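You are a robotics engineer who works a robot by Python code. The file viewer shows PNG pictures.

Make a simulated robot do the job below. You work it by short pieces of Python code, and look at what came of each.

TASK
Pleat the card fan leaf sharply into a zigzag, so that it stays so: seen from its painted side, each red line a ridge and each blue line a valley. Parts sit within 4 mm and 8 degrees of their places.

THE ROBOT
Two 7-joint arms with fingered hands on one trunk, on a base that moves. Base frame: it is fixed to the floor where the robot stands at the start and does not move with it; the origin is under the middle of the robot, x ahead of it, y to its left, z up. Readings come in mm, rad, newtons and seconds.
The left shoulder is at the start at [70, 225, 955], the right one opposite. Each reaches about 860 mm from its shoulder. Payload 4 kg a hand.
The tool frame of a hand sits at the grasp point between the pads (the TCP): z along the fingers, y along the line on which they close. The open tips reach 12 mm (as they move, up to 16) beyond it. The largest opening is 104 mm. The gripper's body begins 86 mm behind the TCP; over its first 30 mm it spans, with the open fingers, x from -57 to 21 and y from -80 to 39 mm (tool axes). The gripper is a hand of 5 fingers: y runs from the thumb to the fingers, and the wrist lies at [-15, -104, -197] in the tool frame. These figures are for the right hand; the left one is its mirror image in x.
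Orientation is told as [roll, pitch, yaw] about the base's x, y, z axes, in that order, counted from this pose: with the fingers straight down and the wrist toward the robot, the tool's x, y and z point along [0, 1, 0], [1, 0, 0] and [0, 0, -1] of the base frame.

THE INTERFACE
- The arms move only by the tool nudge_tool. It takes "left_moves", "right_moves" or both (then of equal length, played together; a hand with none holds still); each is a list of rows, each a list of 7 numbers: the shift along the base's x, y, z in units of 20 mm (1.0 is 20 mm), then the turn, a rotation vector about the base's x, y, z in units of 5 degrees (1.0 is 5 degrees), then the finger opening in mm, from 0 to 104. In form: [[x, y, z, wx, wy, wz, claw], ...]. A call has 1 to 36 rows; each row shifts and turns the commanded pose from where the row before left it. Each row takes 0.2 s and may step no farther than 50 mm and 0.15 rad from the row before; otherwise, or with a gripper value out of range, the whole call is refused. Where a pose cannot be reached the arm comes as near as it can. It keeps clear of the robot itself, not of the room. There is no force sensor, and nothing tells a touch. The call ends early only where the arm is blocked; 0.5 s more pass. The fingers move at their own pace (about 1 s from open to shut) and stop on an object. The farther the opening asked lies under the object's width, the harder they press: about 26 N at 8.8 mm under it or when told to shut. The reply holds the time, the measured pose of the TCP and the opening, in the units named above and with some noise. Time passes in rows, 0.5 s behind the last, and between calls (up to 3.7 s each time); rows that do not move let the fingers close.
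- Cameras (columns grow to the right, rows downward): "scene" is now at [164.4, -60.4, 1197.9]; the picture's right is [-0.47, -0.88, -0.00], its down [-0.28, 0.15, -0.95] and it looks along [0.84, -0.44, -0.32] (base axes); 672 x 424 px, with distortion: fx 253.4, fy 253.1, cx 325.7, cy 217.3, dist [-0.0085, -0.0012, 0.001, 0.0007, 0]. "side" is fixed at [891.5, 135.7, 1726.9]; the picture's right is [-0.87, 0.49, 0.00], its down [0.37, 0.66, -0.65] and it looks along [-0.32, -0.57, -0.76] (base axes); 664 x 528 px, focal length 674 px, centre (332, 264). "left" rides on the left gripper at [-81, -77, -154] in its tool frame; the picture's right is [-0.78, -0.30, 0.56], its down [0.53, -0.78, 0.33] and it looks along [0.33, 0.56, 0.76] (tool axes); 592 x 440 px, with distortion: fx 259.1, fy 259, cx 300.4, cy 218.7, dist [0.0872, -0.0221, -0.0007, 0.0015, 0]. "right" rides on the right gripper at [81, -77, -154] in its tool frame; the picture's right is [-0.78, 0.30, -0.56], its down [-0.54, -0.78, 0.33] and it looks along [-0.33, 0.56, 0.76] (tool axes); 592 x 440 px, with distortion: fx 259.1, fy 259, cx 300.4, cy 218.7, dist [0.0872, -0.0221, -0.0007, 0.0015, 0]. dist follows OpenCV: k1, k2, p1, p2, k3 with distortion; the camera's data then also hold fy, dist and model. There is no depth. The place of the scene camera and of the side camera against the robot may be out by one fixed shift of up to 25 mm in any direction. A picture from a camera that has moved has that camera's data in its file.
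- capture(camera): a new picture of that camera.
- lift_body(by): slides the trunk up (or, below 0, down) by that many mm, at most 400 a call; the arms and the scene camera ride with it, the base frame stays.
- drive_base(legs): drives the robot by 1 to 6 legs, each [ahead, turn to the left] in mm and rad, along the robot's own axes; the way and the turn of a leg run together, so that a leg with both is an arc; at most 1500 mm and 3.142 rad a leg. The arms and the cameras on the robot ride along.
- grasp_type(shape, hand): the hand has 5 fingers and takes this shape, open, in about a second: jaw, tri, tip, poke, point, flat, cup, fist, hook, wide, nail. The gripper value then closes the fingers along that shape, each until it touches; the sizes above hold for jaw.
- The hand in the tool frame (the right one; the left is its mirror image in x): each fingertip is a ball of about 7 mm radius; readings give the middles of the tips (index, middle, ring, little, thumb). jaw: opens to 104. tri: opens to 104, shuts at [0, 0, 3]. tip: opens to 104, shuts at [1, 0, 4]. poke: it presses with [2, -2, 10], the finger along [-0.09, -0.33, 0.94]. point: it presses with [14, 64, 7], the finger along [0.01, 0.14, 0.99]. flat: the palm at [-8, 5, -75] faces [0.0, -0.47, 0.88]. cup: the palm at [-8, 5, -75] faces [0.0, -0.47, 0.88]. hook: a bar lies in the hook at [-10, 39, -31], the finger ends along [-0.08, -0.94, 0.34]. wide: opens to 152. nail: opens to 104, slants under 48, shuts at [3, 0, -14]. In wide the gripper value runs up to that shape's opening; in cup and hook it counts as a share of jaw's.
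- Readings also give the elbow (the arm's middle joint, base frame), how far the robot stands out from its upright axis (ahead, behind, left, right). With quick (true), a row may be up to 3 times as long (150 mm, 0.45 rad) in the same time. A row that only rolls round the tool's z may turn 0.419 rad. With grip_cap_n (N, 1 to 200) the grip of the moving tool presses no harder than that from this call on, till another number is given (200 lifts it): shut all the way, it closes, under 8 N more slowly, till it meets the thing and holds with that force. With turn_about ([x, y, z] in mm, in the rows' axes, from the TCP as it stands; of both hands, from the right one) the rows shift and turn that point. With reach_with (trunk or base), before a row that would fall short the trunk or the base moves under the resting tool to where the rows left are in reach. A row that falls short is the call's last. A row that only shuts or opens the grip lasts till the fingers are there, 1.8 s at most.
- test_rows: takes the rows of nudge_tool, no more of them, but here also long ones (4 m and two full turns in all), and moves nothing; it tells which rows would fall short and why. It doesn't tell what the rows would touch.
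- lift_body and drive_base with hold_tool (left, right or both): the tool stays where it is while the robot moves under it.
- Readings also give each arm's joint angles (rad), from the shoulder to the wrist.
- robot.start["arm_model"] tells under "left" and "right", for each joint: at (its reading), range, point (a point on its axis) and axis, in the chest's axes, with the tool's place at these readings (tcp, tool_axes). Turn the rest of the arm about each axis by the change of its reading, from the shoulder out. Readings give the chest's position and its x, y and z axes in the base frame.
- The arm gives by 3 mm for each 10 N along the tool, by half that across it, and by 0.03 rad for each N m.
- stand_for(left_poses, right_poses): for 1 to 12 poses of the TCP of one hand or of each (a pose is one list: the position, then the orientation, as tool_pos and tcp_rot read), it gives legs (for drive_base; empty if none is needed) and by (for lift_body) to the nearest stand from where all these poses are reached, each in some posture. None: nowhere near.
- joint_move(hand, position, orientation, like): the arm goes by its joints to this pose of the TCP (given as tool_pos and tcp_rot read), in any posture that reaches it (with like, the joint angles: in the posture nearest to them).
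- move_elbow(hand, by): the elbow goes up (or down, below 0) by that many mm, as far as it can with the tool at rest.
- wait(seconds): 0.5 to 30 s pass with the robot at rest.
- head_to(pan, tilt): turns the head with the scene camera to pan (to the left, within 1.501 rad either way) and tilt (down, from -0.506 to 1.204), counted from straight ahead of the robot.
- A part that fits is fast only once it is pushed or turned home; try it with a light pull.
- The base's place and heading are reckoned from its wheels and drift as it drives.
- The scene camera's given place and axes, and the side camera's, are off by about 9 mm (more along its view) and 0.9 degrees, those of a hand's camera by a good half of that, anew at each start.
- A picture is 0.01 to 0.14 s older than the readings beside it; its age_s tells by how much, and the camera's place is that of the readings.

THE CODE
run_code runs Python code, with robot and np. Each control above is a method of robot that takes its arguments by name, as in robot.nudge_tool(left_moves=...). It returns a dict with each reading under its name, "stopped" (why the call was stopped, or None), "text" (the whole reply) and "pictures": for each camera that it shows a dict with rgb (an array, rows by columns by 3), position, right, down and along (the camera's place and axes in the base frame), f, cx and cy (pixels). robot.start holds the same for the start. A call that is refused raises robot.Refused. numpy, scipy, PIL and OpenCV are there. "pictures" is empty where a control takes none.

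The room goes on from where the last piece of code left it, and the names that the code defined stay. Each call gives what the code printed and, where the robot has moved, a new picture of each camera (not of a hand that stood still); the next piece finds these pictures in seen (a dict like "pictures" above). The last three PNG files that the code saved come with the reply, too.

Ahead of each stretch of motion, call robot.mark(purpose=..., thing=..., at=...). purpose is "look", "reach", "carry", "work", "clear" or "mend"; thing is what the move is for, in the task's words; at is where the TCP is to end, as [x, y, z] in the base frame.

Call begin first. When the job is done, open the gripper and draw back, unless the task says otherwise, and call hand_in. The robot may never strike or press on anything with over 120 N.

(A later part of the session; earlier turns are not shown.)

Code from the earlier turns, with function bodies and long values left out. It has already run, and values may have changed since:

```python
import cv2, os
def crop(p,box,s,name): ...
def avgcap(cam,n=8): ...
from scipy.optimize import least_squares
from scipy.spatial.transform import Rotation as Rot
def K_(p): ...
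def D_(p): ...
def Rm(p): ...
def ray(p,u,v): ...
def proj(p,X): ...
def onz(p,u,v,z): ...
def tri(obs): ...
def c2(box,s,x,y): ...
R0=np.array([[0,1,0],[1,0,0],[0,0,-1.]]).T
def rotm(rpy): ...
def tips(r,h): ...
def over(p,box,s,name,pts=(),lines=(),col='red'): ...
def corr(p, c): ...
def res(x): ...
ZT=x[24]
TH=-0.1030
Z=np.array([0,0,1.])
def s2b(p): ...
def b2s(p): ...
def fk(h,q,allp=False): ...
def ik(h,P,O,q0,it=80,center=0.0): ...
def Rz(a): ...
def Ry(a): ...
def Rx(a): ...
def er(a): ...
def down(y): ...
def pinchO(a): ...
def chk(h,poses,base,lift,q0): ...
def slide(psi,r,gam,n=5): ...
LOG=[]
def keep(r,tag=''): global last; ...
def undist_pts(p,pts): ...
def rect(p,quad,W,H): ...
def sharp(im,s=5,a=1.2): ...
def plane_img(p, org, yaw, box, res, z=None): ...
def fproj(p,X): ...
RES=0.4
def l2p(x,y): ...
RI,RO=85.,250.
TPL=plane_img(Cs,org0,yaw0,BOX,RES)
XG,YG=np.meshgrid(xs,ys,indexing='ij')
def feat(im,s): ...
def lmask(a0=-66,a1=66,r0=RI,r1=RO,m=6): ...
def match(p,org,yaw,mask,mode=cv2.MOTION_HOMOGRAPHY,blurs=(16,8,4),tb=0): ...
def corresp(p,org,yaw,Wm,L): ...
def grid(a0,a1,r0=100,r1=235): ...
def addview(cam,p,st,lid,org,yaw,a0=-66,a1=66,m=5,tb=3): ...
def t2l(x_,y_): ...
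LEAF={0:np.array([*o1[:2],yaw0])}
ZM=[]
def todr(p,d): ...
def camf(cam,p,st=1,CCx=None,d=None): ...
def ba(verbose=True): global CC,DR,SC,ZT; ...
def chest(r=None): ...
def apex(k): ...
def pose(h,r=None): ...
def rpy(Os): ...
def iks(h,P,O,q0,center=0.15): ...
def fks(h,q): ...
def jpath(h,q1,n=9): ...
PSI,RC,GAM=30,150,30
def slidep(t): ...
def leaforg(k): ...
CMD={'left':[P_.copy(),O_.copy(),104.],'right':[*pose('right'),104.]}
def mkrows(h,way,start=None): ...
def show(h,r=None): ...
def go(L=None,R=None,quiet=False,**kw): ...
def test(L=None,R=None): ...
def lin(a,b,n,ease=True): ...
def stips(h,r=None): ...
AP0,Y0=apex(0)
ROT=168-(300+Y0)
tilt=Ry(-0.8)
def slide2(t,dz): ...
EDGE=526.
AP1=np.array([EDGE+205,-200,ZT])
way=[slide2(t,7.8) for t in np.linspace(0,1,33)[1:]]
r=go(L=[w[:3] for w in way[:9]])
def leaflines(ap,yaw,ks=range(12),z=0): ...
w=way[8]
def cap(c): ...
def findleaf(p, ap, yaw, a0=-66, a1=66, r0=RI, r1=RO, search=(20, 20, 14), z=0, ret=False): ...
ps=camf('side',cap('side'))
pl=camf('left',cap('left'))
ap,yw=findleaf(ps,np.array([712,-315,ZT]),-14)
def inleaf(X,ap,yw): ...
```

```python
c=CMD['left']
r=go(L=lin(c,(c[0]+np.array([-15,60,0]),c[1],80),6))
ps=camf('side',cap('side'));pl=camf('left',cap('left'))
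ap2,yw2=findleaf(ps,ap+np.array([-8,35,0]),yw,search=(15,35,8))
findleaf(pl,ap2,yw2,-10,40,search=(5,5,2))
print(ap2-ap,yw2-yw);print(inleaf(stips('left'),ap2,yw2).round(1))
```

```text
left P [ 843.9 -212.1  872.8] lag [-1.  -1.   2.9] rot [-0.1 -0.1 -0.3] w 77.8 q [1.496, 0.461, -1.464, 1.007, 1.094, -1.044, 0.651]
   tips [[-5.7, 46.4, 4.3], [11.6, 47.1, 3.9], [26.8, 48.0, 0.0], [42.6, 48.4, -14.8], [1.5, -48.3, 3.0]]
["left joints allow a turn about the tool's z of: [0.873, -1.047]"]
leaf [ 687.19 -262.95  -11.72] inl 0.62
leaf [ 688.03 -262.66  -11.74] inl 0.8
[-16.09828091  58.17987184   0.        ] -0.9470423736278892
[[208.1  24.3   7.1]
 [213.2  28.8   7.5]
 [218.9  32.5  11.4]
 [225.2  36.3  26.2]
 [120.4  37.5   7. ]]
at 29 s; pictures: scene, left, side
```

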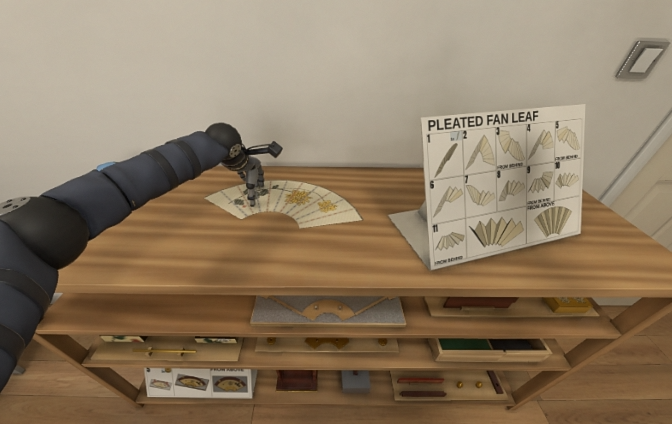

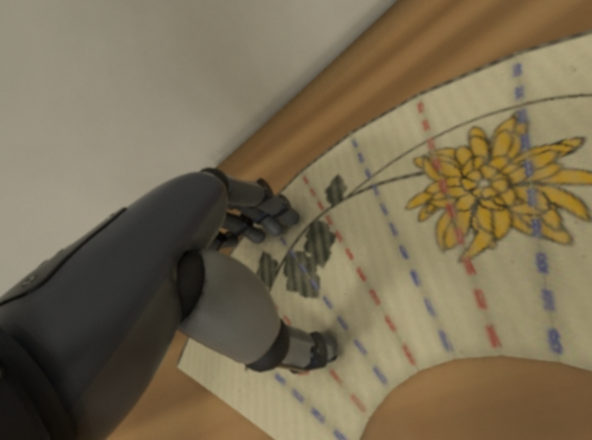

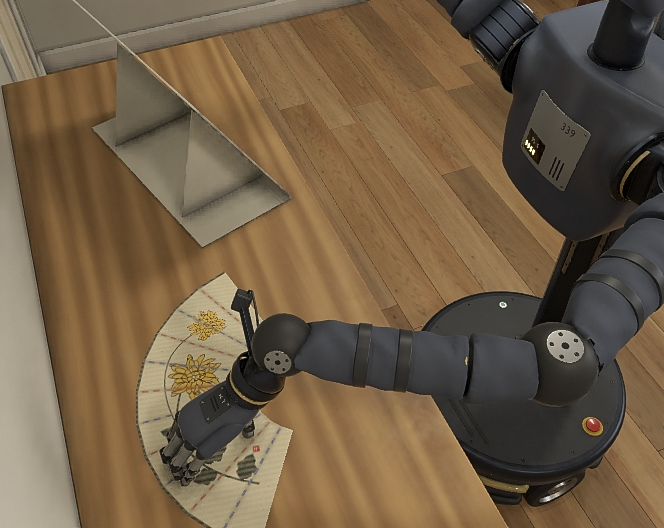

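```python
from scipy.optimize import minimize
def tableloads(pl_,N):
    out=[]
    for p,n in zip(pl_,N):
        a=np.degrees(np.arctan2(p[1],p[0]));k=np.clip(np.floor((66-a)/12),0,10);a1=66-12*k;a2=a1-12
        c_=np.linalg.solve(np.c_[er(a1)[:2],er(a2)[:2]],p[:2]);rr=c_.sum();f1=c_[0]/rr;t=np.clip((rr-RI)/(RO-RI),0,1)
        for aa,f in((a1,f1),(a2,1-f1)):
            out+=[(RI*er(aa),n*f*(1-t)),(RO*er(aa),n*f*t)]
    for k in range(12): out+=[(RI*er(66-12*k),.007),(RO*er(66-12*k),.01)]
    return np.array([o[0] for o in out]),np.array([o[1] for o in out])
def simslide(hand,tp,N,ap,yw,ratio):
    ap=ap.copy()
    for (P0,O0),(P1,O1) in zip(hand[:-1],hand[1:]):
        a=P0+tp@O0.T;b=P1+tp@O1.T;pl_=(a-ap)@Rz(yw);pl_[:,2]=0
        tl_,tn=tableloads(pl_,N);tw=tl_@Rz(yw).T;pw=pl_@Rz(yw).T
        def cost(x):
            vel=lambda q:np.c_[x[0]-x[2]/150*q[:,1],x[1]+x[2]/150*q[:,0]]
            return (tn*np.sqrt((vel(tw)**2).sum(1)+1e-3)).sum()+ratio*(N*np.sqrt(((vel(pw)-(b-a)[:,:2])**2).sum(1)+1e-3)).sum()
        x=minimize(cost,np.zeros(3),method='BFGS').x;ap[:2]+=x[:2];yw+=np.degrees(x[2]/150)
    return ap,yw
hand=[slide2(t,7.8)[:2] for t in np.linspace(0,9/32,19)]
tp=np.array([[-5.7,46.4,4.3],[11.2,46.9,4.1],[0,-47.4,3.2]])
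for N in ([2.5,2.5,5],[1.5,1.5,7],[3.5,3.5,3]):
  for ratio in (1.1,1.25,1.4,1.6,2,2.5):
    a_,y_=simslide(hand,tp,np.array(N),AP0,Y0,ratio);print(N,ratio,a_.round(1),round(y_,1))
print('seen',ap,yw)
```

```text
[2.5, 2.5, 5] 1.1 [ 706.7 -333.2  862.1] -3.8
[2.5, 2.5, 5] 1.25 [ 707.8 -312.4  862.1] -12.1
[2.5, 2.5, 5] 1.4 [ 707.5 -288.1  862.1] -23.2
[2.5, 2.5, 5] 1.6 [ 708.2 -276.1  862.1] -28.2
[2.5, 2.5, 5] 2 [ 708.4 -274.4  862.1] -28.8
[2.5, 2.5, 5] 2.5 [ 708.4 -273.7  862.1] -29.0
[1.5, 1.5, 7] 1.1 [ 707.2 -331.   862.1] -3.9
[1.5, 1.5, 7] 1.25 [ 710.3 -310.5  862.1] -11.0
[1.5, 1.5, 7] 1.4 [ 710.8 -295.1  862.1] -17.5
[1.5, 1.5, 7] 1.6 [ 709.6 -284.7  862.1] -23.0
[1.5, 1.5, 7] 2 [ 708.7 -274.2  862.1] -28.7
[1.5, 1.5, 7] 2.5 [ 708.7 -273.6  862.1] -29.0
[3.5, 3.5, 3] 1.1 [ 707.3 -333.8  862.1] -4.3
[3.5, 3.5, 3] 1.25 [ 707.6 -308.5  862.1] -16.6
[3.5, 3.5, 3] 1.4 [ 708.8 -295.   862.1] -22.4
[3.5, 3.5, 3] 1.6 [ 708.8 -287.7  862.1] -24.9
[3.5, 3.5, 3] 2 [ 708.4 -278.2  862.1] -27.7
[3.5, 3.5, 3] 2.5 [ 708.4 -275.1  862.1] -28.7
seen [ 703.2914023  -321.12937412  862.06183649] -10.771457721696615
at 29 s; pictures: none, as the robot has not moved
```

```python
ap,yw=ap2,yw2
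AP0,Y0=ap.copy(),yw;ROT=168-(300+Y0)
tp=np.array([[-5.8,58.5,3.0],[11.5,59.5,4.2],[0.2,-59.6,1.8]])
def stance(rth,ath,rin):
    T_=rth*er(ath)
    f=lambda x:np.r_[(x[:2]+(Rz(x[2])@R0@tp[2])[:2]-T_[:2]),np.linalg.norm(x[:2]+(Rz(x[2])@R0@tp[1])[:2])-rin]
    return least_squares(f,[60,-20,70]).x
for rth,rin in [(95,93),(98,96)]:
    st=stance(rth,-57,rin);print(st)
    def slide3(t,dz=0,tl=np.eye(3)):
        ro=0.5*t+0.5*(3*t*t-2*t**3);a_=AP0+(AP1-AP0)*ro;y_=Y0+ROT*ro
        return a_+Rz(y_)@np.array([st[0],st[1],0])+Z*dz,Rz(y_+st[2])@tl@R0,104,a_,y_
    print(inleaf(slide3(0)[0]+tp@slide3(0)[1].T,AP0,Y0).round(1))
    hand=[slide3(t)[:2] for t in np.linspace(0,1,40)]
    for N in ([2.5,2.5,5],[1,6,3],[0.1,3,7]):
        for ratio in (1.15,1.25):
            a_,y_=simslide(hand,tp,np.array(N),AP0,Y0,ratio);print(N,ratio,(a_-AP1).round(1),round(y_-Y0-ROT,1))
q=np.array(last['left_joint angles'])
for t in np.linspace(0,1,4):
    w=slide3(t,10);q,ep,eo,m=iks('left',w[0],w[1],q);print(w[0].round(0),q.round(2),round(ep,1),round(m,2))
```

```text
[ 74.4108415  -24.5532444   67.83571211]
[[105.5  15.1  -3. ]
 [ 93.   22.   -4.2]
 [ 95.  -57.   -1.8]]
[2.5, 2.5, 5] 1.15 [5.  3.3 0. ] 3.4
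[2.5, 2.5, 5] 1.25 [5.2 2.8 0. ] 2.7
[1, 6, 3] 1.15 [4.7 3.3 0. ] 3.2
[1, 6, 3] 1.25 [4.7 2.9 0. ] 2.5
[0.1, 3, 7] 1.15 [5.1 3.9 0. ] 3.8
[0.1, 3, 7] 1.25 [5.3 3.2 0. ] 3.0
[ 77.41488894 -27.65288654  66.40400426]
[[108.7  12.6  -3. ]
 [ 96.   19.1  -4.2]
 [ 98.  -57.   -1.8]]
[2.5, 2.5, 5] 1.15 [5.2 3.2 0. ] 3.2
[2.5, 2.5, 5] 1.25 [5.4 2.7 0. ] 2.5
[1, 6, 3] 1.15 [4.9 3.1 0. ] 3.0
[1, 6, 3] 1.25 [5.  2.8 0. ] 2.4
[0.1, 3, 7] 1.15 [5.3 3.7 0. ] 3.6
[0.1, 3, 7] 1.25 [5.5 3.  0. ] 2.9
[ 757. -306.  872.] [ 1.64  0.17 -1.74  1.11  1.09 -1.67  1.89] 0.0 0.34
[ 732. -320.  872.] [ 1.58  0.4  -1.62  1.49  0.94 -1.45  1.49] 0.0 0.55
[ 682. -293.  872.] [ 1.41  0.73 -1.39  1.74  1.15 -1.1   0.55] 0.0 0.77
[ 659. -239.  872.] [ 1.27  0.83 -1.17  1.61  1.65 -1.16 -0.45] 0.0 0.85
at 29 s; pictures: none, as the robot has not moved
```

```python
def smooth(wps,n,start):
    # flowing path through waypoints (P,O,g)
    from scipy.interpolate import PchipInterpolator
    from scipy.spatial.transform import RotationSpline
    W=[start]+list(wps);d=[0]
    for a,b in zip(W[:-1],W[1:]): d.append(d[-1]+max(np.linalg.norm(b[0]-a[0]),np.linalg.norm(Rot.from_matrix(b[1]@a[1].T).as_rotvec())*150,12)**0.7)
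    d=np.array(d)/d[-1];t=np.arange(1,n+1)/n
    Pp=PchipInterpolator(d,np.array([w[0] for w in W]))(t);gg=PchipInterpolator(d,np.array([w[2] for w in W],float))(t)
    rv=PchipInterpolator(d,np.array([Rot.from_matrix(w[1]@W[0][1].T).as_rotvec() for w in W]))(t)
    return [(p,Rot.from_rotvec(v).as_matrix()@W[0][1],float(np.clip(g,0,104))) for p,v,g in zip(Pp,rv,gg)]
st=stance(96,-57,94);tl=Ry(-1.2)
c=CMD['left'];e=slide3(0,7.8,tl)
robot.mark(purpose="mend",thing="fan leaf",at=s2b(e[0]).round(0).tolist())
r=go(L=smooth([(c[0]+Z*14,c[1],80),((c[0]+e[0])/2+Z*26,Rz(28)@c[1],100),(e[0]+Z*15,e[1],104),(e[0]+Z*4,e[1],104)],15,c)+[e[:3]])
print(inleaf(stips('left'),AP0,Y0).round(1))
robot.mark(purpose="carry",thing="fan leaf",at=s2b(slide3(1,7.8)[0]).round(0).tolist())
way=[slide3(t,7.8,tl) for t in np.linspace(0,1,29)[1:]]
r=go(L=[w[:3] for w in way[:10]])
ps=camf('side',cap('side'));w=way[9]
ap,yw=findleaf(ps,w[3],w[4]+6,search=(15,15,16));print(w[3],w[4]);print(inleaf(stips('left'),ap,yw).round(1))
```

```text
left P [ 756.3 -305.3  870.9] lag [ 0.4 -1.9  1. ] rot [ 0.1 -0.  -0.2] w 100.8 q [1.501, 0.173, -1.518, 1.119, 0.852, -1.789, 1.845]
   tips [[-6.0, 57.1, 2.8], [11.1, 59.5, 3.9], [28.4, 58.6, 0.2], [43.5, 55.8, -17.7], [-0.2, -58.9, 2.5]]
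["left joints allow a turn about the tool's z of: [2.793, -0.698]"]
[[106.5  12.4   7.3]
 [ 94.7  19.6   6.3]
 [ 82.   27.3  10. ]
 [ 70.5  35.1  27.9]
 [ 97.7 -56.7   5. ]]
left P [ 728.2 -317.6  871.4] lag [-1.1 -0.5  1.5] rot [ 0.1 -0.2 -0.2] w 100.8 q [1.501, 0.426, -1.534, 1.538, 0.845, -1.475, 1.438]
   tips [[-6.0, 57.1, 2.8], [11.4, 60.0, 4.3], [28.4, 58.6, 0.2], [43.5, 55.8, -17.7], [-0.4, -59.8, 1.3]]
["left joints allow a turn about the tool's z of: [2.443, -1.571]"]
leaf [ 695.83 -249.08  -40.26] inl 0.69
[ 701.40162065 -242.53220745  862.06183649] -50.731085705805995
[[106.2   7.1   7.9]
 [ 95.8  15.2   6.5]
 [ 84.2  23.2  10.6]
 [ 74.   31.6  28.4]
 [ 89.3 -65.9   6.6]]
at 35 s; pictures: scene, left, side
```

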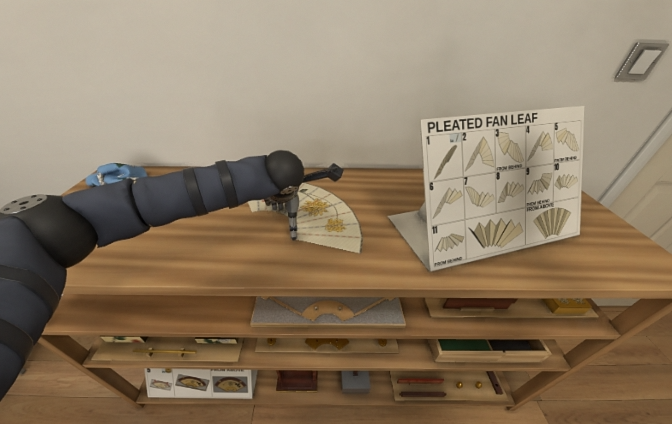

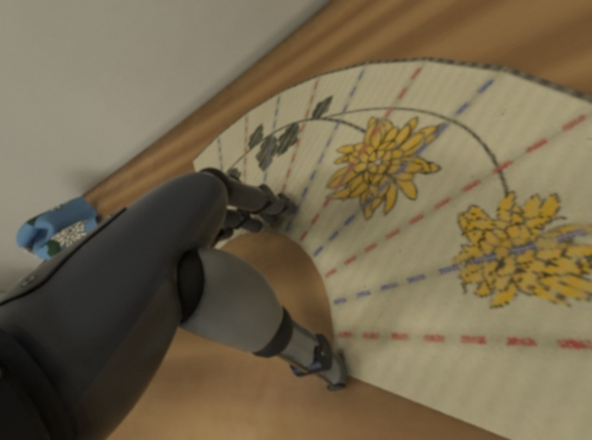

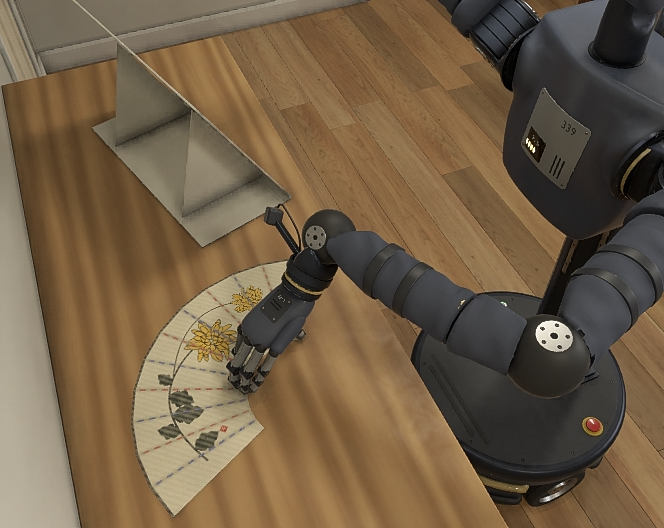

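```python
AP0,Y0=ap.copy(),yw;ROT=168-(300+Y0)
tpb=tp
def stance2(rth,ath,rin):
    T_=rth*er(ath)
    f=lambda x:np.r_[(x[:2]+(Rz(x[2])@R0@tp[2])[:2]-T_[:2]),np.linalg.norm(x[:2]+(Rz(x[2])@R0@tp[1])[:2])-rin]
    return least_squares(f,[70*np.cos(np.radians(ath+38)),70*np.sin(np.radians(ath+38)),ath+125]).x
st=stance2(97,-30,94);print(st)
c=CMD['left'];e=slide3(0,6.2,tl)
mid=lin(c,e[:3],2)[0]
robot.mark(purpose="mend",thing="fan leaf",at=s2b(e[0]).round(0).tolist())
r=go(L=smooth([(c[0]+Z*12,c[1],104),(mid[0]+Z*19,mid[1],104),(e[0]+Z*14,e[1],104),(e[0]+Z*5,e[1],104)],12,c)+[e[:3]])
print(inleaf(stips('left'),AP0,Y0).round(1))
robot.mark(purpose="carry",thing="fan leaf",at=s2b(slide3(1,6.2)[0]).round(0).tolist())
way=[slide3(t,6.2,tl) for t in np.linspace(0,1,23)[1:]]
r=go(L=[w[:3] for w in way[:11]])
ps=camf('side',cap('side'));w=way[10]
ap,yw=findleaf(ps,w[3],w[4]+6,search=(15,15,16));print(w[3],w[4]);print(inleaf(stips('left'),ap,yw).round(1))
```

```text
[79.55503299 10.93401856 94.47363596]
left P [ 762.8 -292.3  870.3] lag [-0.8 -0.2  2. ] rot [ 0.  -0.2 -0.1] w 100.4 q [1.499, 0.197, -1.52, 1.114, 0.845, -1.752, 1.805]
   tips [[-6.0, 57.1, 2.8], [11.1, 59.5, 2.6], [28.4, 58.6, 0.2], [43.5, 55.8, -17.7], [0.1, -60.4, 1.5]]
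["left joints allow a turn about the tool's z of: [2.618, -0.698]"]
[[105.3  40.    6.8]
 [ 93.6  47.3   7. ]
 [ 81.   55.2   9.3]
 [ 69.6  63.2  27.1]
 [ 97.3 -30.8   5.3]]
left P [ 731.  -303.4  870.3] lag [ 1.3 -0.2  2. ] rot [-0.  -0.5  0.2] w 102.8 q [1.508, 0.503, -1.548, 1.58, 0.867, -1.358, 1.307]
   tips [[-6.0, 57.1, 2.8], [11.0, 60.2, 3.8], [28.4, 58.6, 0.2], [43.5, 55.8, -17.7], [-0.5, -59.5, 2.6]]
["left joints allow a turn about the tool's z of: [2.269, -1.745]"]
leaf [ 700.07 -245.92  -60.5 ] inl 0.62
[ 713.41420475 -224.54139692  862.06183649] -86.1309526038662
[[104.   28.6   7.1]
 [ 96.5  37.6   6.2]
 [ 87.1  46.8   9.7]
 [ 79.3  56.   27.5]
 [ 72.3 -52.1   3.9]]
at 41 s; pictures: scene, left, side
```

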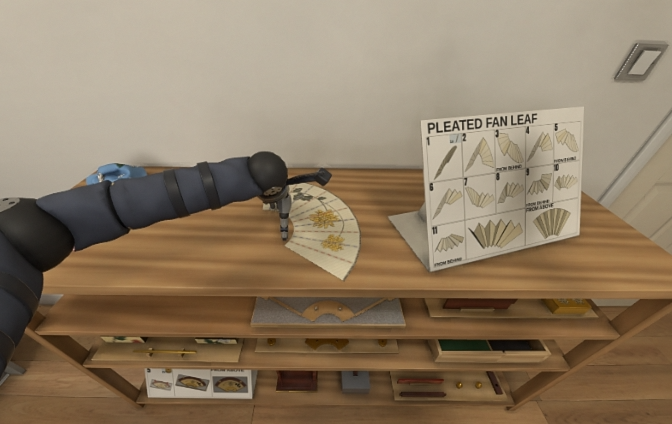

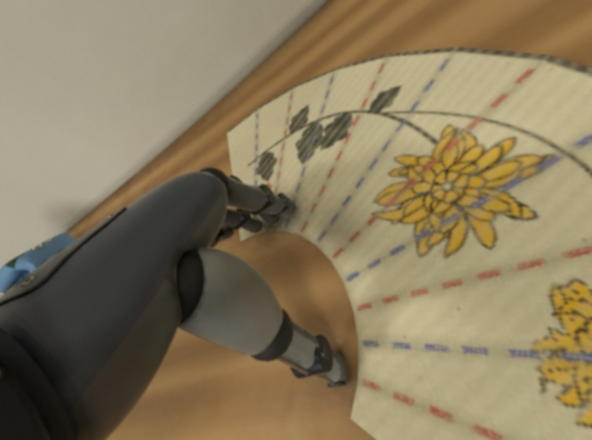

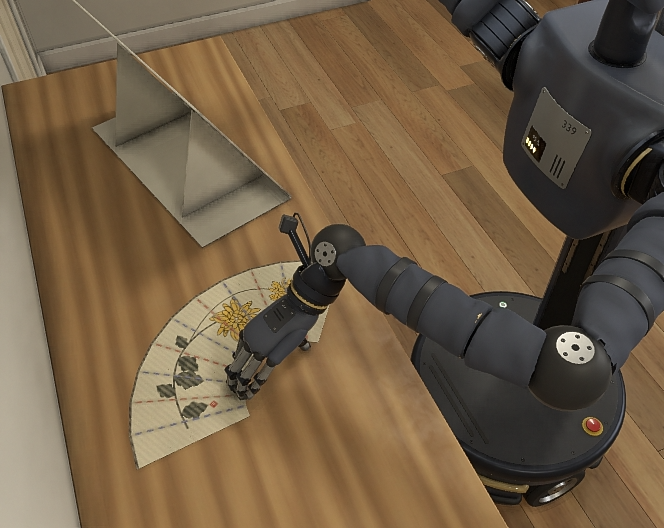

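```python
ls=[robot.capture(camera='left') for i in range(4)]
print(ls[0].keys(), ls[0]['text'])
for l in ls: print(l['pictures']['left']['position'],l['pictures']['left']['along'])
E={c:avgcap(c,5) for c in ['scene','side','left']}
over(camf('left',E['left']),(240,170,400,420),4,'a.png',tips(last,'left'))
over(camf('scene',E['scene']),(250,190,330,260),10,'b.png',tips(last,'left'))
over(camf('side',E['side']),(210,320,330,420),8,'c.png',tips(last,'left'))
```

```text
dict_keys(['stopped', 'text', 'taken', 'pictures']) taken
[ 618.6 -462.2 1022.9] [ 0.5614  0.3605 -0.7449]
[ 618.6 -462.2 1022.9] [ 0.5614  0.3605 -0.7449]
[ 618.6 -462.2 1022.9] [ 0.5614  0.3605 -0.7449]
[ 618.6 -462.2 1022.9] [ 0.5614  0.3605 -0.7449]
at 41 s; pictures: a.png, b.png, c.png
```

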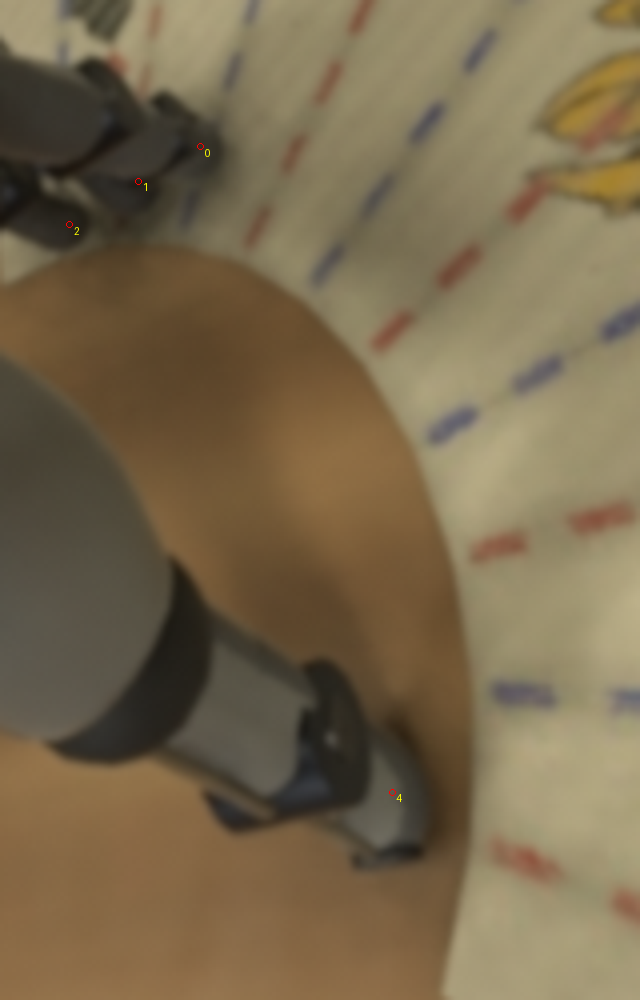

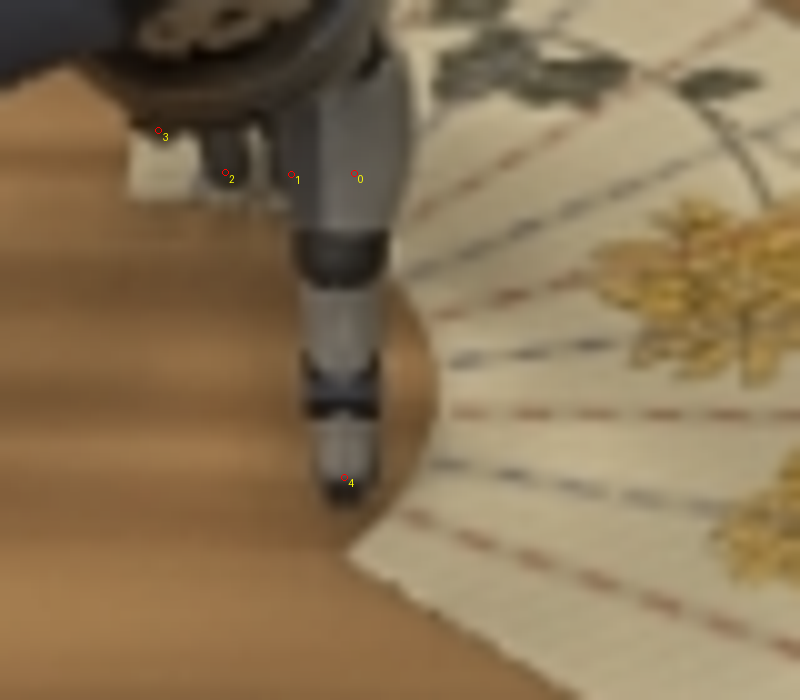

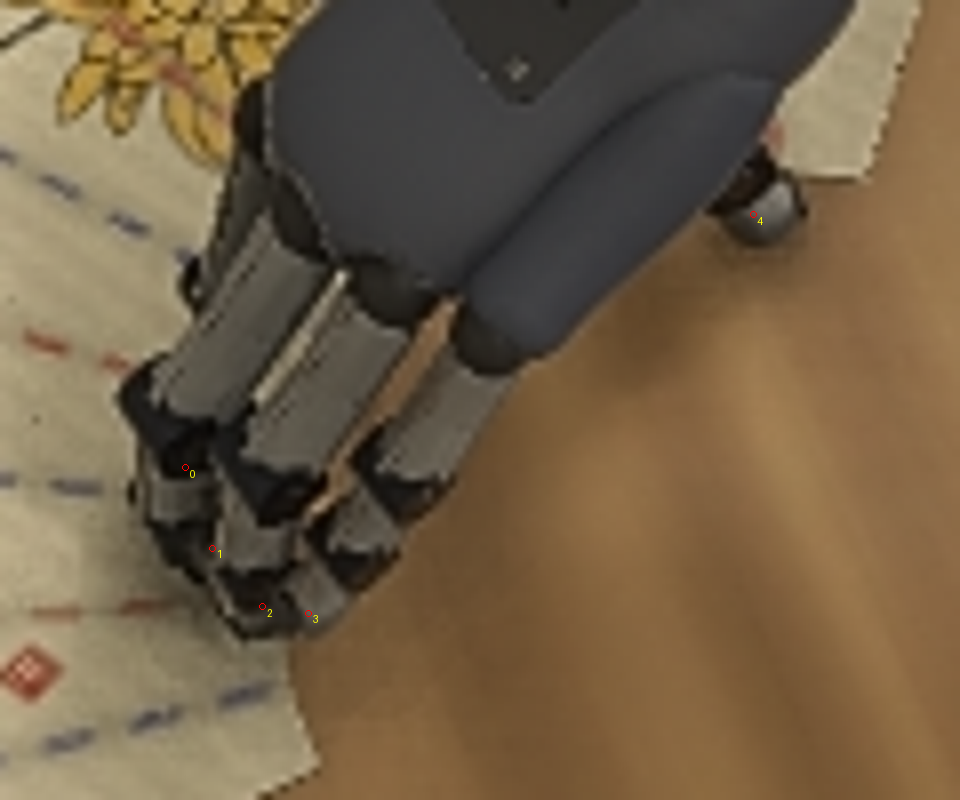

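```python
qP=np.array([-0.2,0.6,-0.8,2.0,1.0,1.2,-1.0])
for v in (-230,-160,-100):
    q=qP
    for a in (168,192,210,225,240):
        P_=np.array([490,v,ZT]);q,ep,eo,m=iks('left',P_,pinchO(a),q,0.2)
        pts=fks('left',q)[2]
        print(v,a,q.round(2),round(ep,1),round(m,2),'elbow',pts[3].round(0),'wrist',pts[5].round(0))
def sp(P,O): return [*s2b(P).tolist(),*rpy(O)]
for v in (-230,-160,-100):
    print(v,robot.stand_for(left_poses=[sp(np.array([490,v,ZT]),pinchO(a)) for a in (168,200,240)])['text'])
```

```text
-230 168 [-0.24  0.84 -0.76  2.08  1.    1.14 -0.77] 0.0 0.43 elbow [118.  56. 858.] wrist [ 300. -174.  758.]
-230 192 [-0.33  0.48 -0.68  2.06  0.96  1.18 -1.15] 0.0 0.46 elbow [ 77. -38. 799.] wrist [ 294. -256.  758.]
-230 210 [-0.32  0.22 -0.65  1.97  0.87  1.28 -1.36] 0.0 0.55 elbow [  72. -119.  773.] wrist [ 312. -316.  758.]
-230 225 [-0.25  0.05 -0.63  1.85  0.82  1.42 -1.52] 0.0 0.45 elbow [  91. -174.  763.] wrist [ 340. -359.  758.]
-230 240 [-0.16 -0.08 -0.6   1.71  0.76  1.59 -1.65] 0.0 0.32 elbow [ 122. -218.  761.] wrist [ 378. -393.  758.]
-160 168 [-0.32  1.02 -0.67  2.05  1.05  1.26 -0.61] 0.0 0.46 elbow [116.  96. 908.] wrist [ 300. -104.  758.]
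-160 192 [-0.4   0.65 -0.55  2.09  1.05  1.22 -1.02] 0.0 0.43 elbow [ 68.  14. 833.] wrist [ 294. -186.  758.]
-160 210 [-0.4   0.34 -0.48  2.04  0.95  1.23 -1.24] 0.0 0.47 elbow [ 52. -78. 790.] wrist [ 312. -246.  758.]
-160 225 [-0.33  0.15 -0.47  1.95  0.89  1.33 -1.41] 0.0 0.55 elbow [  68. -139.  771.] wrist [ 340. -289.  758.]
-160 240 [-0.23  0.01 -0.46  1.83  0.83  1.48 -1.57] 0.0 0.41 elbow [ 100. -186.  761.] wrist [ 378. -323.  758.]
-100 168 [-0.4   1.17 -0.6   1.99  1.1   1.38 -0.47] 0.0 0.53 elbow [121. 120. 951.] wrist [300. -44. 758.]
-100 192 [-0.49  0.79 -0.43  2.07  1.12  1.27 -0.89] 0.0 0.44 elbow [ 64.  51. 868.] wrist [ 294. -126.  758.]
-100 210 [-0.47  0.43 -0.33  2.06  1.02  1.2  -1.13] 0.0 0.45 elbow [ 39. -46. 808.] wrist [ 312. -186.  758.]
-100 225 [-0.39  0.22 -0.32  2.    0.95  1.26 -1.31] 0.0 0.51 elbow [  52. -114.  780.] wrist [ 340. -229.  758.]
-100 240 [-0.28  0.07 -0.32  1.9   0.9   1.4  -1.49] 0.0 0.47 elbow [  85. -161.  765.] wrist [ 378. -263.  758.]
code31:11: UserWarning: Gimbal lock detected. Setting third angle to zero since it is not possible to uniquely determine all angles.
  print(v,robot.stand_for(left_poses=[sp(np.array([490,v,ZT]),pinchO(a)) for a in (168,200,240)])['text'])
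-230 legs: []
by: 0.0
-160 legs: []
by: 0.0
-100 legs: []
by: 0.0
at 41 s; pictures: scene, side
```

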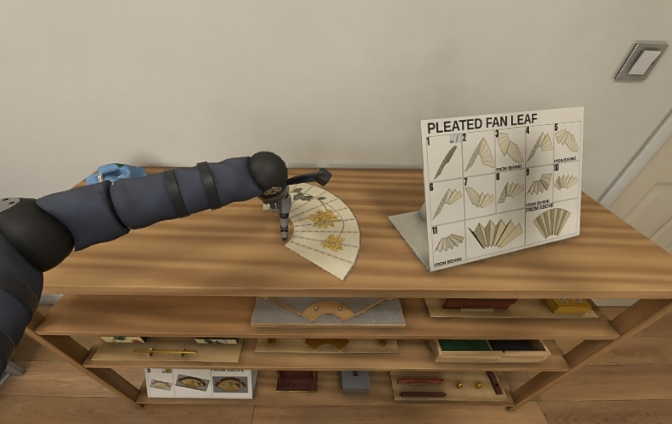

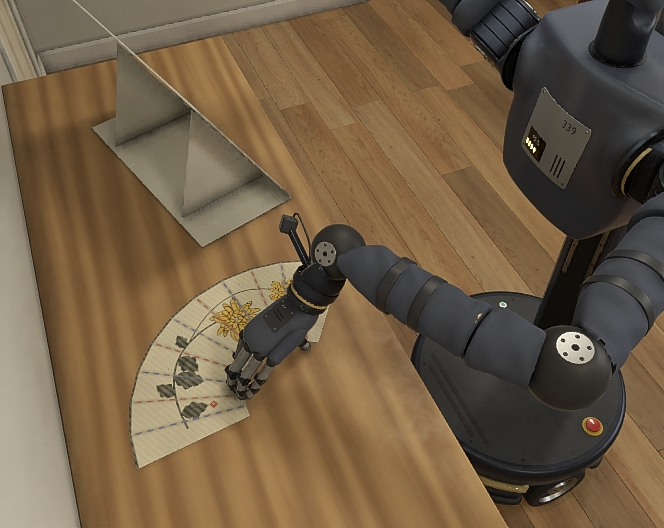

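```python
import warnings;warnings.filterwarnings('ignore')
c=CMD['left'];e=(c[0]+np.array([-14,-56,0]),c[1]@R0.T@Ry(-0.5)@R0,104)
robot.mark(purpose="mend",thing="fan leaf",at=s2b(e[0]).round(0).tolist())
r=go(L=smooth([(c[0]+Z*12+[-1,-4,0],c[1],104),(e[0]+Z*13+[1,4,0],e[1],104),(e[0]+Z*4,e[1],104)],8,c)+[e])
print(inleaf(stips('left'),ap,yw).round(1))
d=(np.r_[e[0][:2],ZT]-ap)@Rz(yw)
apT=np.array([668,-90,ZT]);ywT=yw-22
way=[]
for t in np.linspace(0,1,17)[1:]:
    s_=0.5*t+0.5*(3*t*t-2*t**3);y_=yw+(ywT-yw)*s_
    way.append((ap+(apT-ap)*s_+Rz(y_)@d+Z*6.2,Rz(y_-yw)@e[1],104))
robot.mark(purpose="carry",thing="fan leaf",at=s2b(way[-1][0]).round(0).tolist())
print((way[-1][0]+tp@way[-1][1].T).round(0))
r=go(L=way)
ps=camf('side',cap('side'))
ap,yw=findleaf(ps,apT,ywT+6,search=(25,25,12));print(apT,ywT);print(inleaf(stips('left'),ap,yw).round(1))
```

```text
left P [ 715.7 -360.2  870.4] lag [ 0.  -1.   2.1] rot [-0.1  0.1  0.1] w 102.6 q [1.515, 0.375, -1.56, 1.56, 0.857, -1.417, 1.396]
   tips [[-6.0, 57.1, 2.8], [11.1, 58.8, 3.9], [28.4, 58.6, 0.2], [43.5, 55.8, -17.7], [0.4, -59.5, 2.2]]
["left joints allow a turn about the tool's z of: [2.269, -1.745]"]
[[133.6   3.7   7.1]
 [119.1   7.9   6.1]
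 [104.2  12.3   9.7]
 [ 89.9  15.9  27.5]
 [130.  -48.9   4.5]]
[[ 696. -220.  867.]
 [ 701. -204.  866.]
 [ 582. -187.  865.]]
left P [ 640.6 -202.7  872.1] lag [ 0.6 -1.8  3.8] rot [-0.2  0.3  0.1] w 93.5 q [1.524, 1.007, -1.567, 1.991, 1.031, -1.08, 0.892]
   tips [[-6.0, 57.1, 2.8], [11.1, 58.8, 3.9], [28.4, 58.6, 0.2], [43.5, 55.8, -17.7], [-1.4, -54.4, 2.0]]
["left joints allow a turn about the tool's z of: [3.491, -2.269]"]
leaf [672.43 -97.   -82.67] inl 0.61
[668.         -90.         862.06183649] -82.49823663809785
[[126.9   2.8   8.7]
 [112.3   7.1   7.6]
 [ 97.1  11.8  11.2]
 [ 82.8  15.6  28.9]
 [127.  -49.3   6.7]]
at 47 s; pictures: scene, left, side
```

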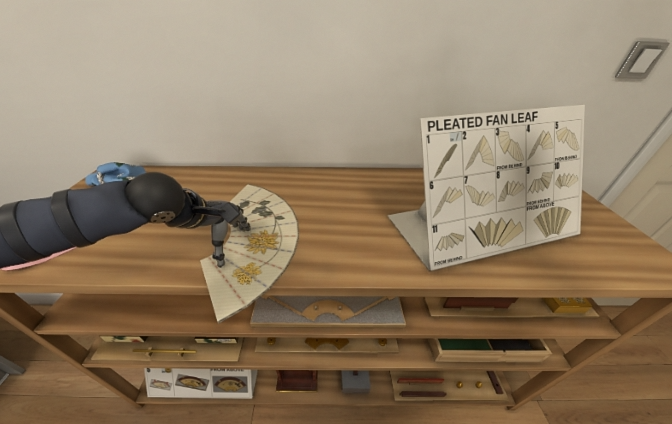

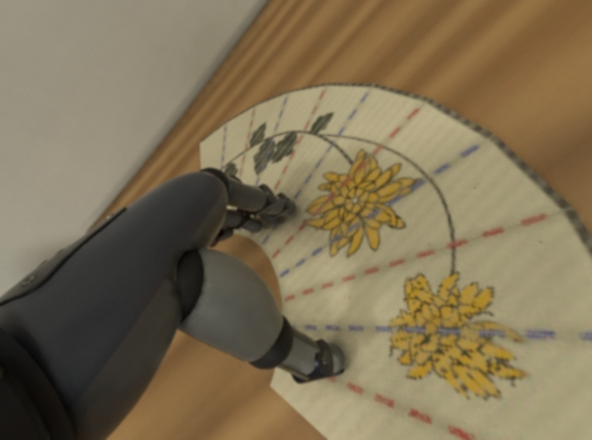

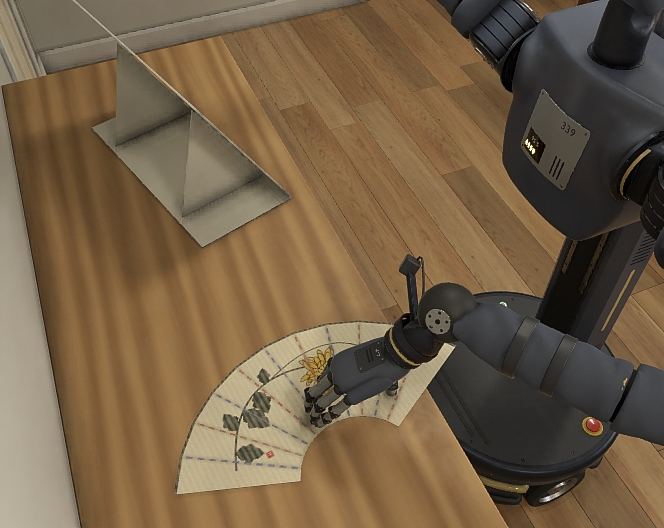

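```python
pl=camf('left',cap('left'));findleaf(pl,ap,yw,-50,30,search=(5,5,2))
LEAF[1]=np.array([*s2b(ap)[:2],yw+np.degrees(TH)])
RP=234.;AOFF=np.degrees(30/RP)
def pinchP(ap,yaw_crease,back=0,dz=0):
    a=yaw_crease-AOFF;O=pinchO(a)
    return ap+(RP+3.5+back)*er(a)+Z*dz,O
Pq,Oq=pinchP(ap,yw-54+360,back=60)
qq=iks('left',Pq,Oq,qP,0.2)[0];print(Pq,qq.round(2))
c=CMD['left'];q0=iks('left',c[0]+[-25,0,60],c[1],last['left_joint angles'],0)[0]
for t in np.linspace(0,1,11):
    p,o,pts=fks('left',q0+(qq-q0)*t)
    print(round(t,1),'tcp',p.round(0),'thumb',(p+o@[0,-60,2]).round(0),'fing',(p+o@[10,60,2]).round(0),'wrist',pts[5].round(0),'elb',pts[3].round(0),'cam',(p+o@[-81,-77,-154]).round(0))
```

```text
leaf [674.34 -95.32 -83.02] inl 0.73
[ 431.7105131  -271.8107582   862.06183649] [-0.39  0.12 -0.79  1.95  0.72  1.43 -1.48]
0.0 tcp [ 615. -201.  928.] thumb [ 557. -187.  924.] fing [ 676. -205.  928.] wrist [ 511. -160. 1122.] elb [ 338.   96. 1095.] cam [ 517. -260. 1080.]
0.1 tcp [ 612. -284.  892.] thumb [ 564. -250.  881.] fing [ 667. -309.  898.] wrist [ 518. -191. 1072.] elb [ 362.   78. 1057.] cam [ 489. -289. 1037.]
0.2 tcp [ 595. -364.  869.] thumb [ 560. -320.  848.] fing [ 638. -403.  886.] wrist [ 514. -220. 1020.] elb [ 375.   58. 1010.] cam [ 461. -311.  994.]
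0.3 tcp [ 569. -433.  865.] thumb [ 549. -389.  830.] fing [ 600. -475.  897.] wrist [ 502. -248.  971.] elb [375.  35. 958.] cam [ 434. -330.  951.]
0.4 tcp [ 544. -483.  879.] thumb [ 536. -448.  831.] fing [ 564. -519.  924.] wrist [ 481. -274.  925.] elb [360.  12. 905.] cam [ 409. -354.  911.]
0.5 tcp [ 528. -508.  903.] thumb [ 527. -485.  848.] fing [ 539. -530.  959.] wrist [ 454. -298.  884.] elb [331. -14. 856.] cam [ 387. -383.  877.]
0.6 tcp [ 521. -503.  927.] thumb [ 527. -493.  868.] fing [ 525. -510.  988.] wrist [ 422. -319.  848.] elb [289. -40. 813.] cam [ 370. -415.  854.]
0.7 tcp [ 520. -469.  939.] thumb [ 530. -468.  880.] fing [ 519. -465. 1000.] wrist [ 386. -338.  818.] elb [235. -68. 782.] cam [ 361. -441.  839.]
0.8 tcp [ 513. -412.  931.] thumb [ 526. -415.  872.] fing [ 507. -401.  990.] wrist [ 347. -353.  793.] elb [174. -97. 763.] cam [ 360. -456.  827.]
0.9 tcp [ 488. -342.  902.] thumb [ 497. -343.  843.] fing [ 480. -330.  961.] wrist [ 306. -366.  773.] elb [ 109. -126.  760.] cam [ 362. -452.  811.]
1.0 tcp [ 432. -272.  862.] thumb [ 433. -271.  802.] fing [ 427. -263.  922.] wrist [ 263. -376.  758.] elb [  45. -155.  773.] cam [ 355. -428.  785.]
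at 49 s; pictures: none, as the robot has not moved
```

```python
def hand_pts(h,p,o,g=60):
    sg=1 if h=='left' else -1;a=g/2+7
    L=np.array([[0,-a,3],[-6*sg,a,4],[28*sg,a,0],[43*sg,a,-18],[0,-70,-90],[50*sg,-30,-110],[15*sg,-104,-197],[-81*sg,-77,-154]])
    return p+L@o.T
def clr(pts):
    rad=np.array([8,8,8,8,18,20,45,25])
    du=EDGE-50-pts[:,0];dz=np.maximum(pts[:,2]-ZT,ZT-35-pts[:,2])
    return (np.hypot(np.maximum(du,0),np.maximum(dz,0))-rad).min()
pv,ov,_=fks('left',q0+(qq-q0)*0.36)
via=(np.array([545,-440,985.]),ov,50)
qv=iks('left',via[0],via[1],q0+(qq-q0)*0.36,0)[0];print(qv.round(2),np.degrees(Rot.from_matrix(ov@R0.T).as_euler('xyz')).round())
for t in np.linspace(0,1,11):
    p,o,pts=fks('left',qv+(qq-qv)*t)
    print(round(t,1),'tcp',p.round(0),'wrist',pts[5].round(0),'elb',pts[3].round(0),'clr',clr(hand_pts('left',p,o,50)).round())
c=CMD['left']
way=smooth([(c[0]+[-2,-4,26],c[1],95),via],13,c)
print([round(clr(hand_pts('left',w[0],w[1],w[2]))) for w in way]);test(L=way)
```

```text
[ 1.09  0.81 -1.11  2.19  1.18 -0.43  0.13] [  4. -44. -72.]
0.0 tcp [ 545. -440.  985.] wrist [ 481. -238. 1056.] elb [377.  45. 980.] clr 91.0
0.1 tcp [ 539. -467.  986.] wrist [ 480. -253. 1017.] elb [372.  28. 940.] clr 88.0
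0.2 tcp [ 536. -483.  990.] wrist [ 472. -269.  978.] elb [358.  10. 901.] clr 72.0
0.3 tcp [ 535. -488.  995.] wrist [ 460. -284.  941.] elb [337.  -9. 864.] clr 36.0
0.4 tcp [ 536. -480.  996.] wrist [ 443. -298.  905.] elb [309. -28. 831.] clr 9.0
0.5 tcp [ 538. -461.  991.] wrist [ 421. -313.  872.] elb [273. -48. 803.] clr 11.0
0.6 tcp [ 537. -432.  979.] wrist [ 396. -326.  842.] elb [233. -69. 781.] clr 14.0
0.7 tcp [ 529. -395.  958.] wrist [ 366. -339.  815.] elb [188. -90. 766.] clr 2.0
0.8 tcp [ 511. -354.  929.] wrist [ 334. -352.  792.] elb [ 141. -111.  760.] clr 23.0
0.9 tcp [ 479. -311.  896.] wrist [ 300. -364.  773.] elb [  92. -133.  762.] clr -6.0
1.0 tcp [ 432. -272.  862.] wrist [ 263. -376.  758.] elb [  45. -155.  773.] clr 34.0
[6, 18, 28, 37, 46, 53, 60, 67, 72, 77, 82, 86, 91]
every row is in reach
left fingertips at the last pose, as now bent (base frame): [[501.0, -538.0, 1022.0], [518.0, -536.0, 1023.0], [533.0, -529.0, 1027.0], [544.0, -511.0, 1038.0], [489.0, -456.0, 946.0]]
at 51 s; pictures: scene, side
```

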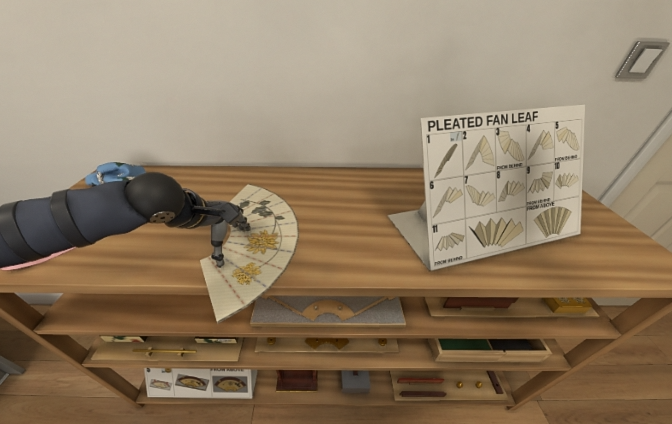

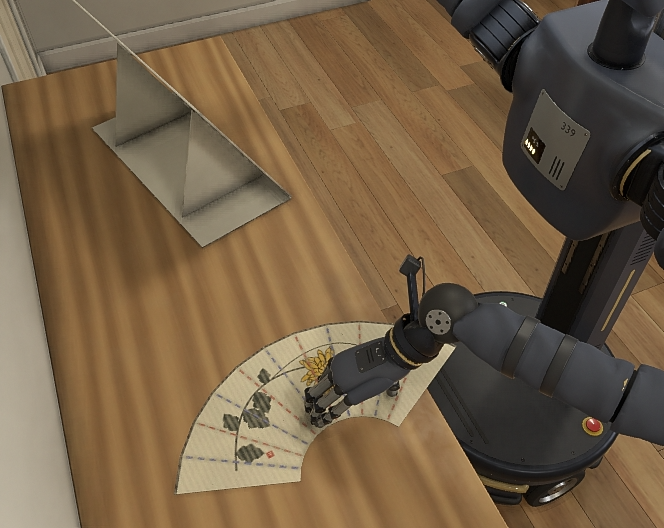

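```python
robot.mark(purpose="reach",thing="end panel of the fan leaf",at=s2b(pinchP(ap,yw-54+360)[0]).round(0).tolist())
r=go(L=way)
qv=np.array(last['left_joint angles'])
P2=np.array([415,-295,925.]);O2=Rz(22)@Ry(-84)@R0
q2=iks('left',P2,O2,qq,0.1)[0];print(q2.round(2))
cl=[]
for t in np.linspace(0,1,11):
    p,o,pts=fks('left',qv+(q2-qv)*t);cl.append(clr(hand_pts('left',p,o,50)))
    print(round(t,1),'tcp',p.round(0),'wrist',pts[5].round(0),'elb',pts[3].round(0),'clr',cl[-1].round())
if min(cl)>10:
    r=keep(robot.joint_move(hand='left',position=s2b(P2).tolist(),orientation=rpy(O2),like=q2.tolist()));CMD['left']=[P2,O2,50];show('left')
```

```text
Traceback (most recent call last):
  File "code35", line 3, in <module>
    r=go(L=way)
  File "code20", line 18, in go
    r=keep(robot.nudge_tool(**a,**kw))
           ~~~~~~~~~~~~~~~~^^^^^^^^^^
Refused: row 11 steps farther than a row can; nothing moved
at 51 s; pictures: scene, side
```

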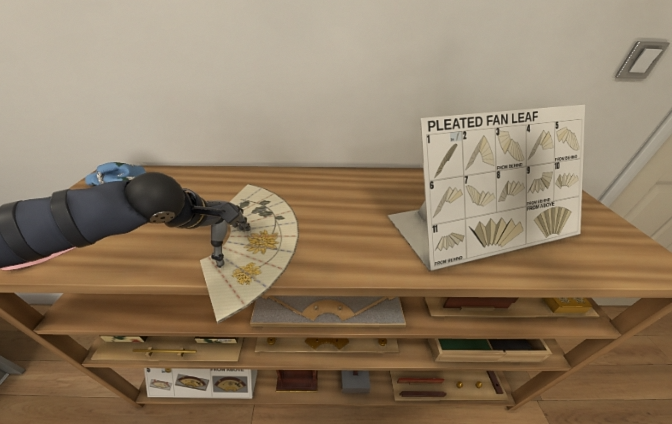

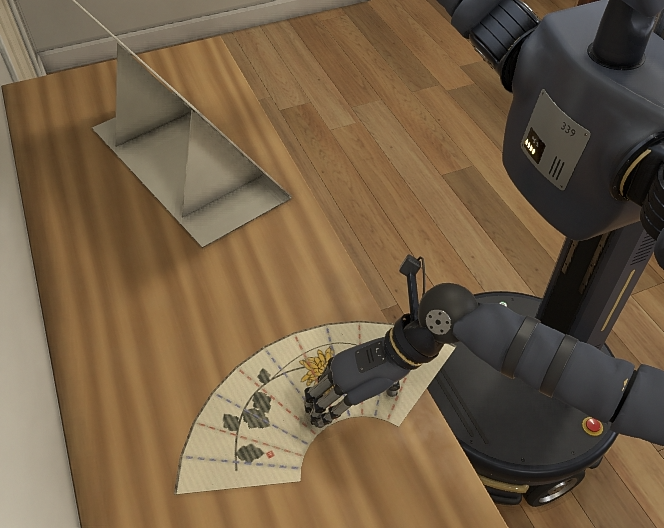

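```python
def okrows(way,start):
    W=[start]+list(way)
    return all(np.linalg.norm(b[0]-a[0])<48 and np.linalg.norm(Rot.from_matrix(b[1]@a[1].T).as_rotvec())<0.145 for a,b in zip(W[:-1],W[1:]))
def flow(wps,n,start):
    while not okrows(smooth(wps,n,start),start): n+=1
    return smooth(wps,n,start)
way=flow([(c[0]+[-2,-4,26],c[1],95),via],13,c)
r=go(L=way)
qv=np.array(last['left_joint angles'])
P2=np.array([415,-295,925.]);O2=Rz(22)@Ry(-84)@R0
q2=iks('left',P2,O2,qq,0.1)[0];print(q2.round(2))
cl=[]
for t in np.linspace(0,1,11):
    p,o,pts=fks('left',qv+(q2-qv)*t);cl.append(clr(hand_pts('left',p,o,50)))
    print(round(t,1),'tcp',p.round(0),'wrist',pts[5].round(0),'elb',pts[3].round(0),'clr',cl[-1].round())
if min(cl)>10:
    r=keep(robot.joint_move(hand='left',position=s2b(P2).tolist(),orientation=rpy(O2),like=q2.tolist()));CMD['left']=[P2,O2,50];show('left')
```

```text
left P [ 545.2 -440.   986.1] lag [0.2 0.  1.1] rot [0.  0.1 0.1] w 48.0 q [1.419, 0.866, -1.487, 2.185, 0.923, -0.227, 0.513]
   tips [[-6.1, 31.1, 4.1], [10.9, 31.8, 4.0], [27.0, 32.8, 0.2], [43.6, 35.1, -12.3], [-0.6, -31.1, 3.0]]
["left joints allow a turn about the tool's z of: [0.0, -1.745]"]
[-0.43  0.24 -0.96  2.28  0.86  1.21 -1.66]
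0.0 tcp [ 546. -440.  985.] wrist [ 482. -238. 1056.] elb [ 386.   57. 1049.] clr 91.0
0.1 tcp [ 508. -474.  971.] wrist [ 469. -258. 1014.] elb [ 390.   43. 1004.] clr 74.0
0.2 tcp [ 473. -498.  969.] wrist [ 450. -276.  975.] elb [384.  27. 957.] clr 70.0
0.3 tcp [ 445. -512.  978.] wrist [ 426. -292.  941.] elb [367.  11. 911.] clr 49.0
0.4 tcp [ 428. -514.  992.] wrist [ 398. -307.  913.] elb [340.  -5. 868.] clr 48.0
0.5 tcp [ 423. -503. 1007.] wrist [ 368. -320.  890.] elb [303. -23. 830.] clr 66.0
0.6 tcp [ 426. -480. 1014.] wrist [ 337. -332.  872.] elb [258. -40. 799.] clr 93.0
0.7 tcp [ 434. -444. 1011.] wrist [ 306. -341.  859.] elb [206. -58. 778.] clr 96.0
0.8 tcp [ 440. -400.  994.] wrist [ 276. -349.  850.] elb [150. -77. 768.] clr 97.0
0.9 tcp [ 435. -348.  963.] wrist [ 246. -355.  844.] elb [ 92. -96. 769.] clr 70.0
1.0 tcp [ 415. -295.  925.] wrist [ 217. -359.  842.] elb [  35. -115.  782.] clr 61.0
Traceback (most recent call last):
  File "code36", line 18, in <module>
    r=keep(robot.joint_move(hand='left',position=s2b(P2).tolist(),orientation=rpy(O2),like=q2.tolist()));CMD['left']=[P2,O2,50];show('left')
           ~~~~~~~~~~~~~~~~^^^^^^^^^^^^^^^^^^^^^^^^^^^^^^^^^^^^^^^^^^^^^^^^^^^^^^^^^^^^^^^^^^^^^^^^^^^^
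Refused: it found no way there; nothing moved
at 57 s; pictures: scene, left, side
```

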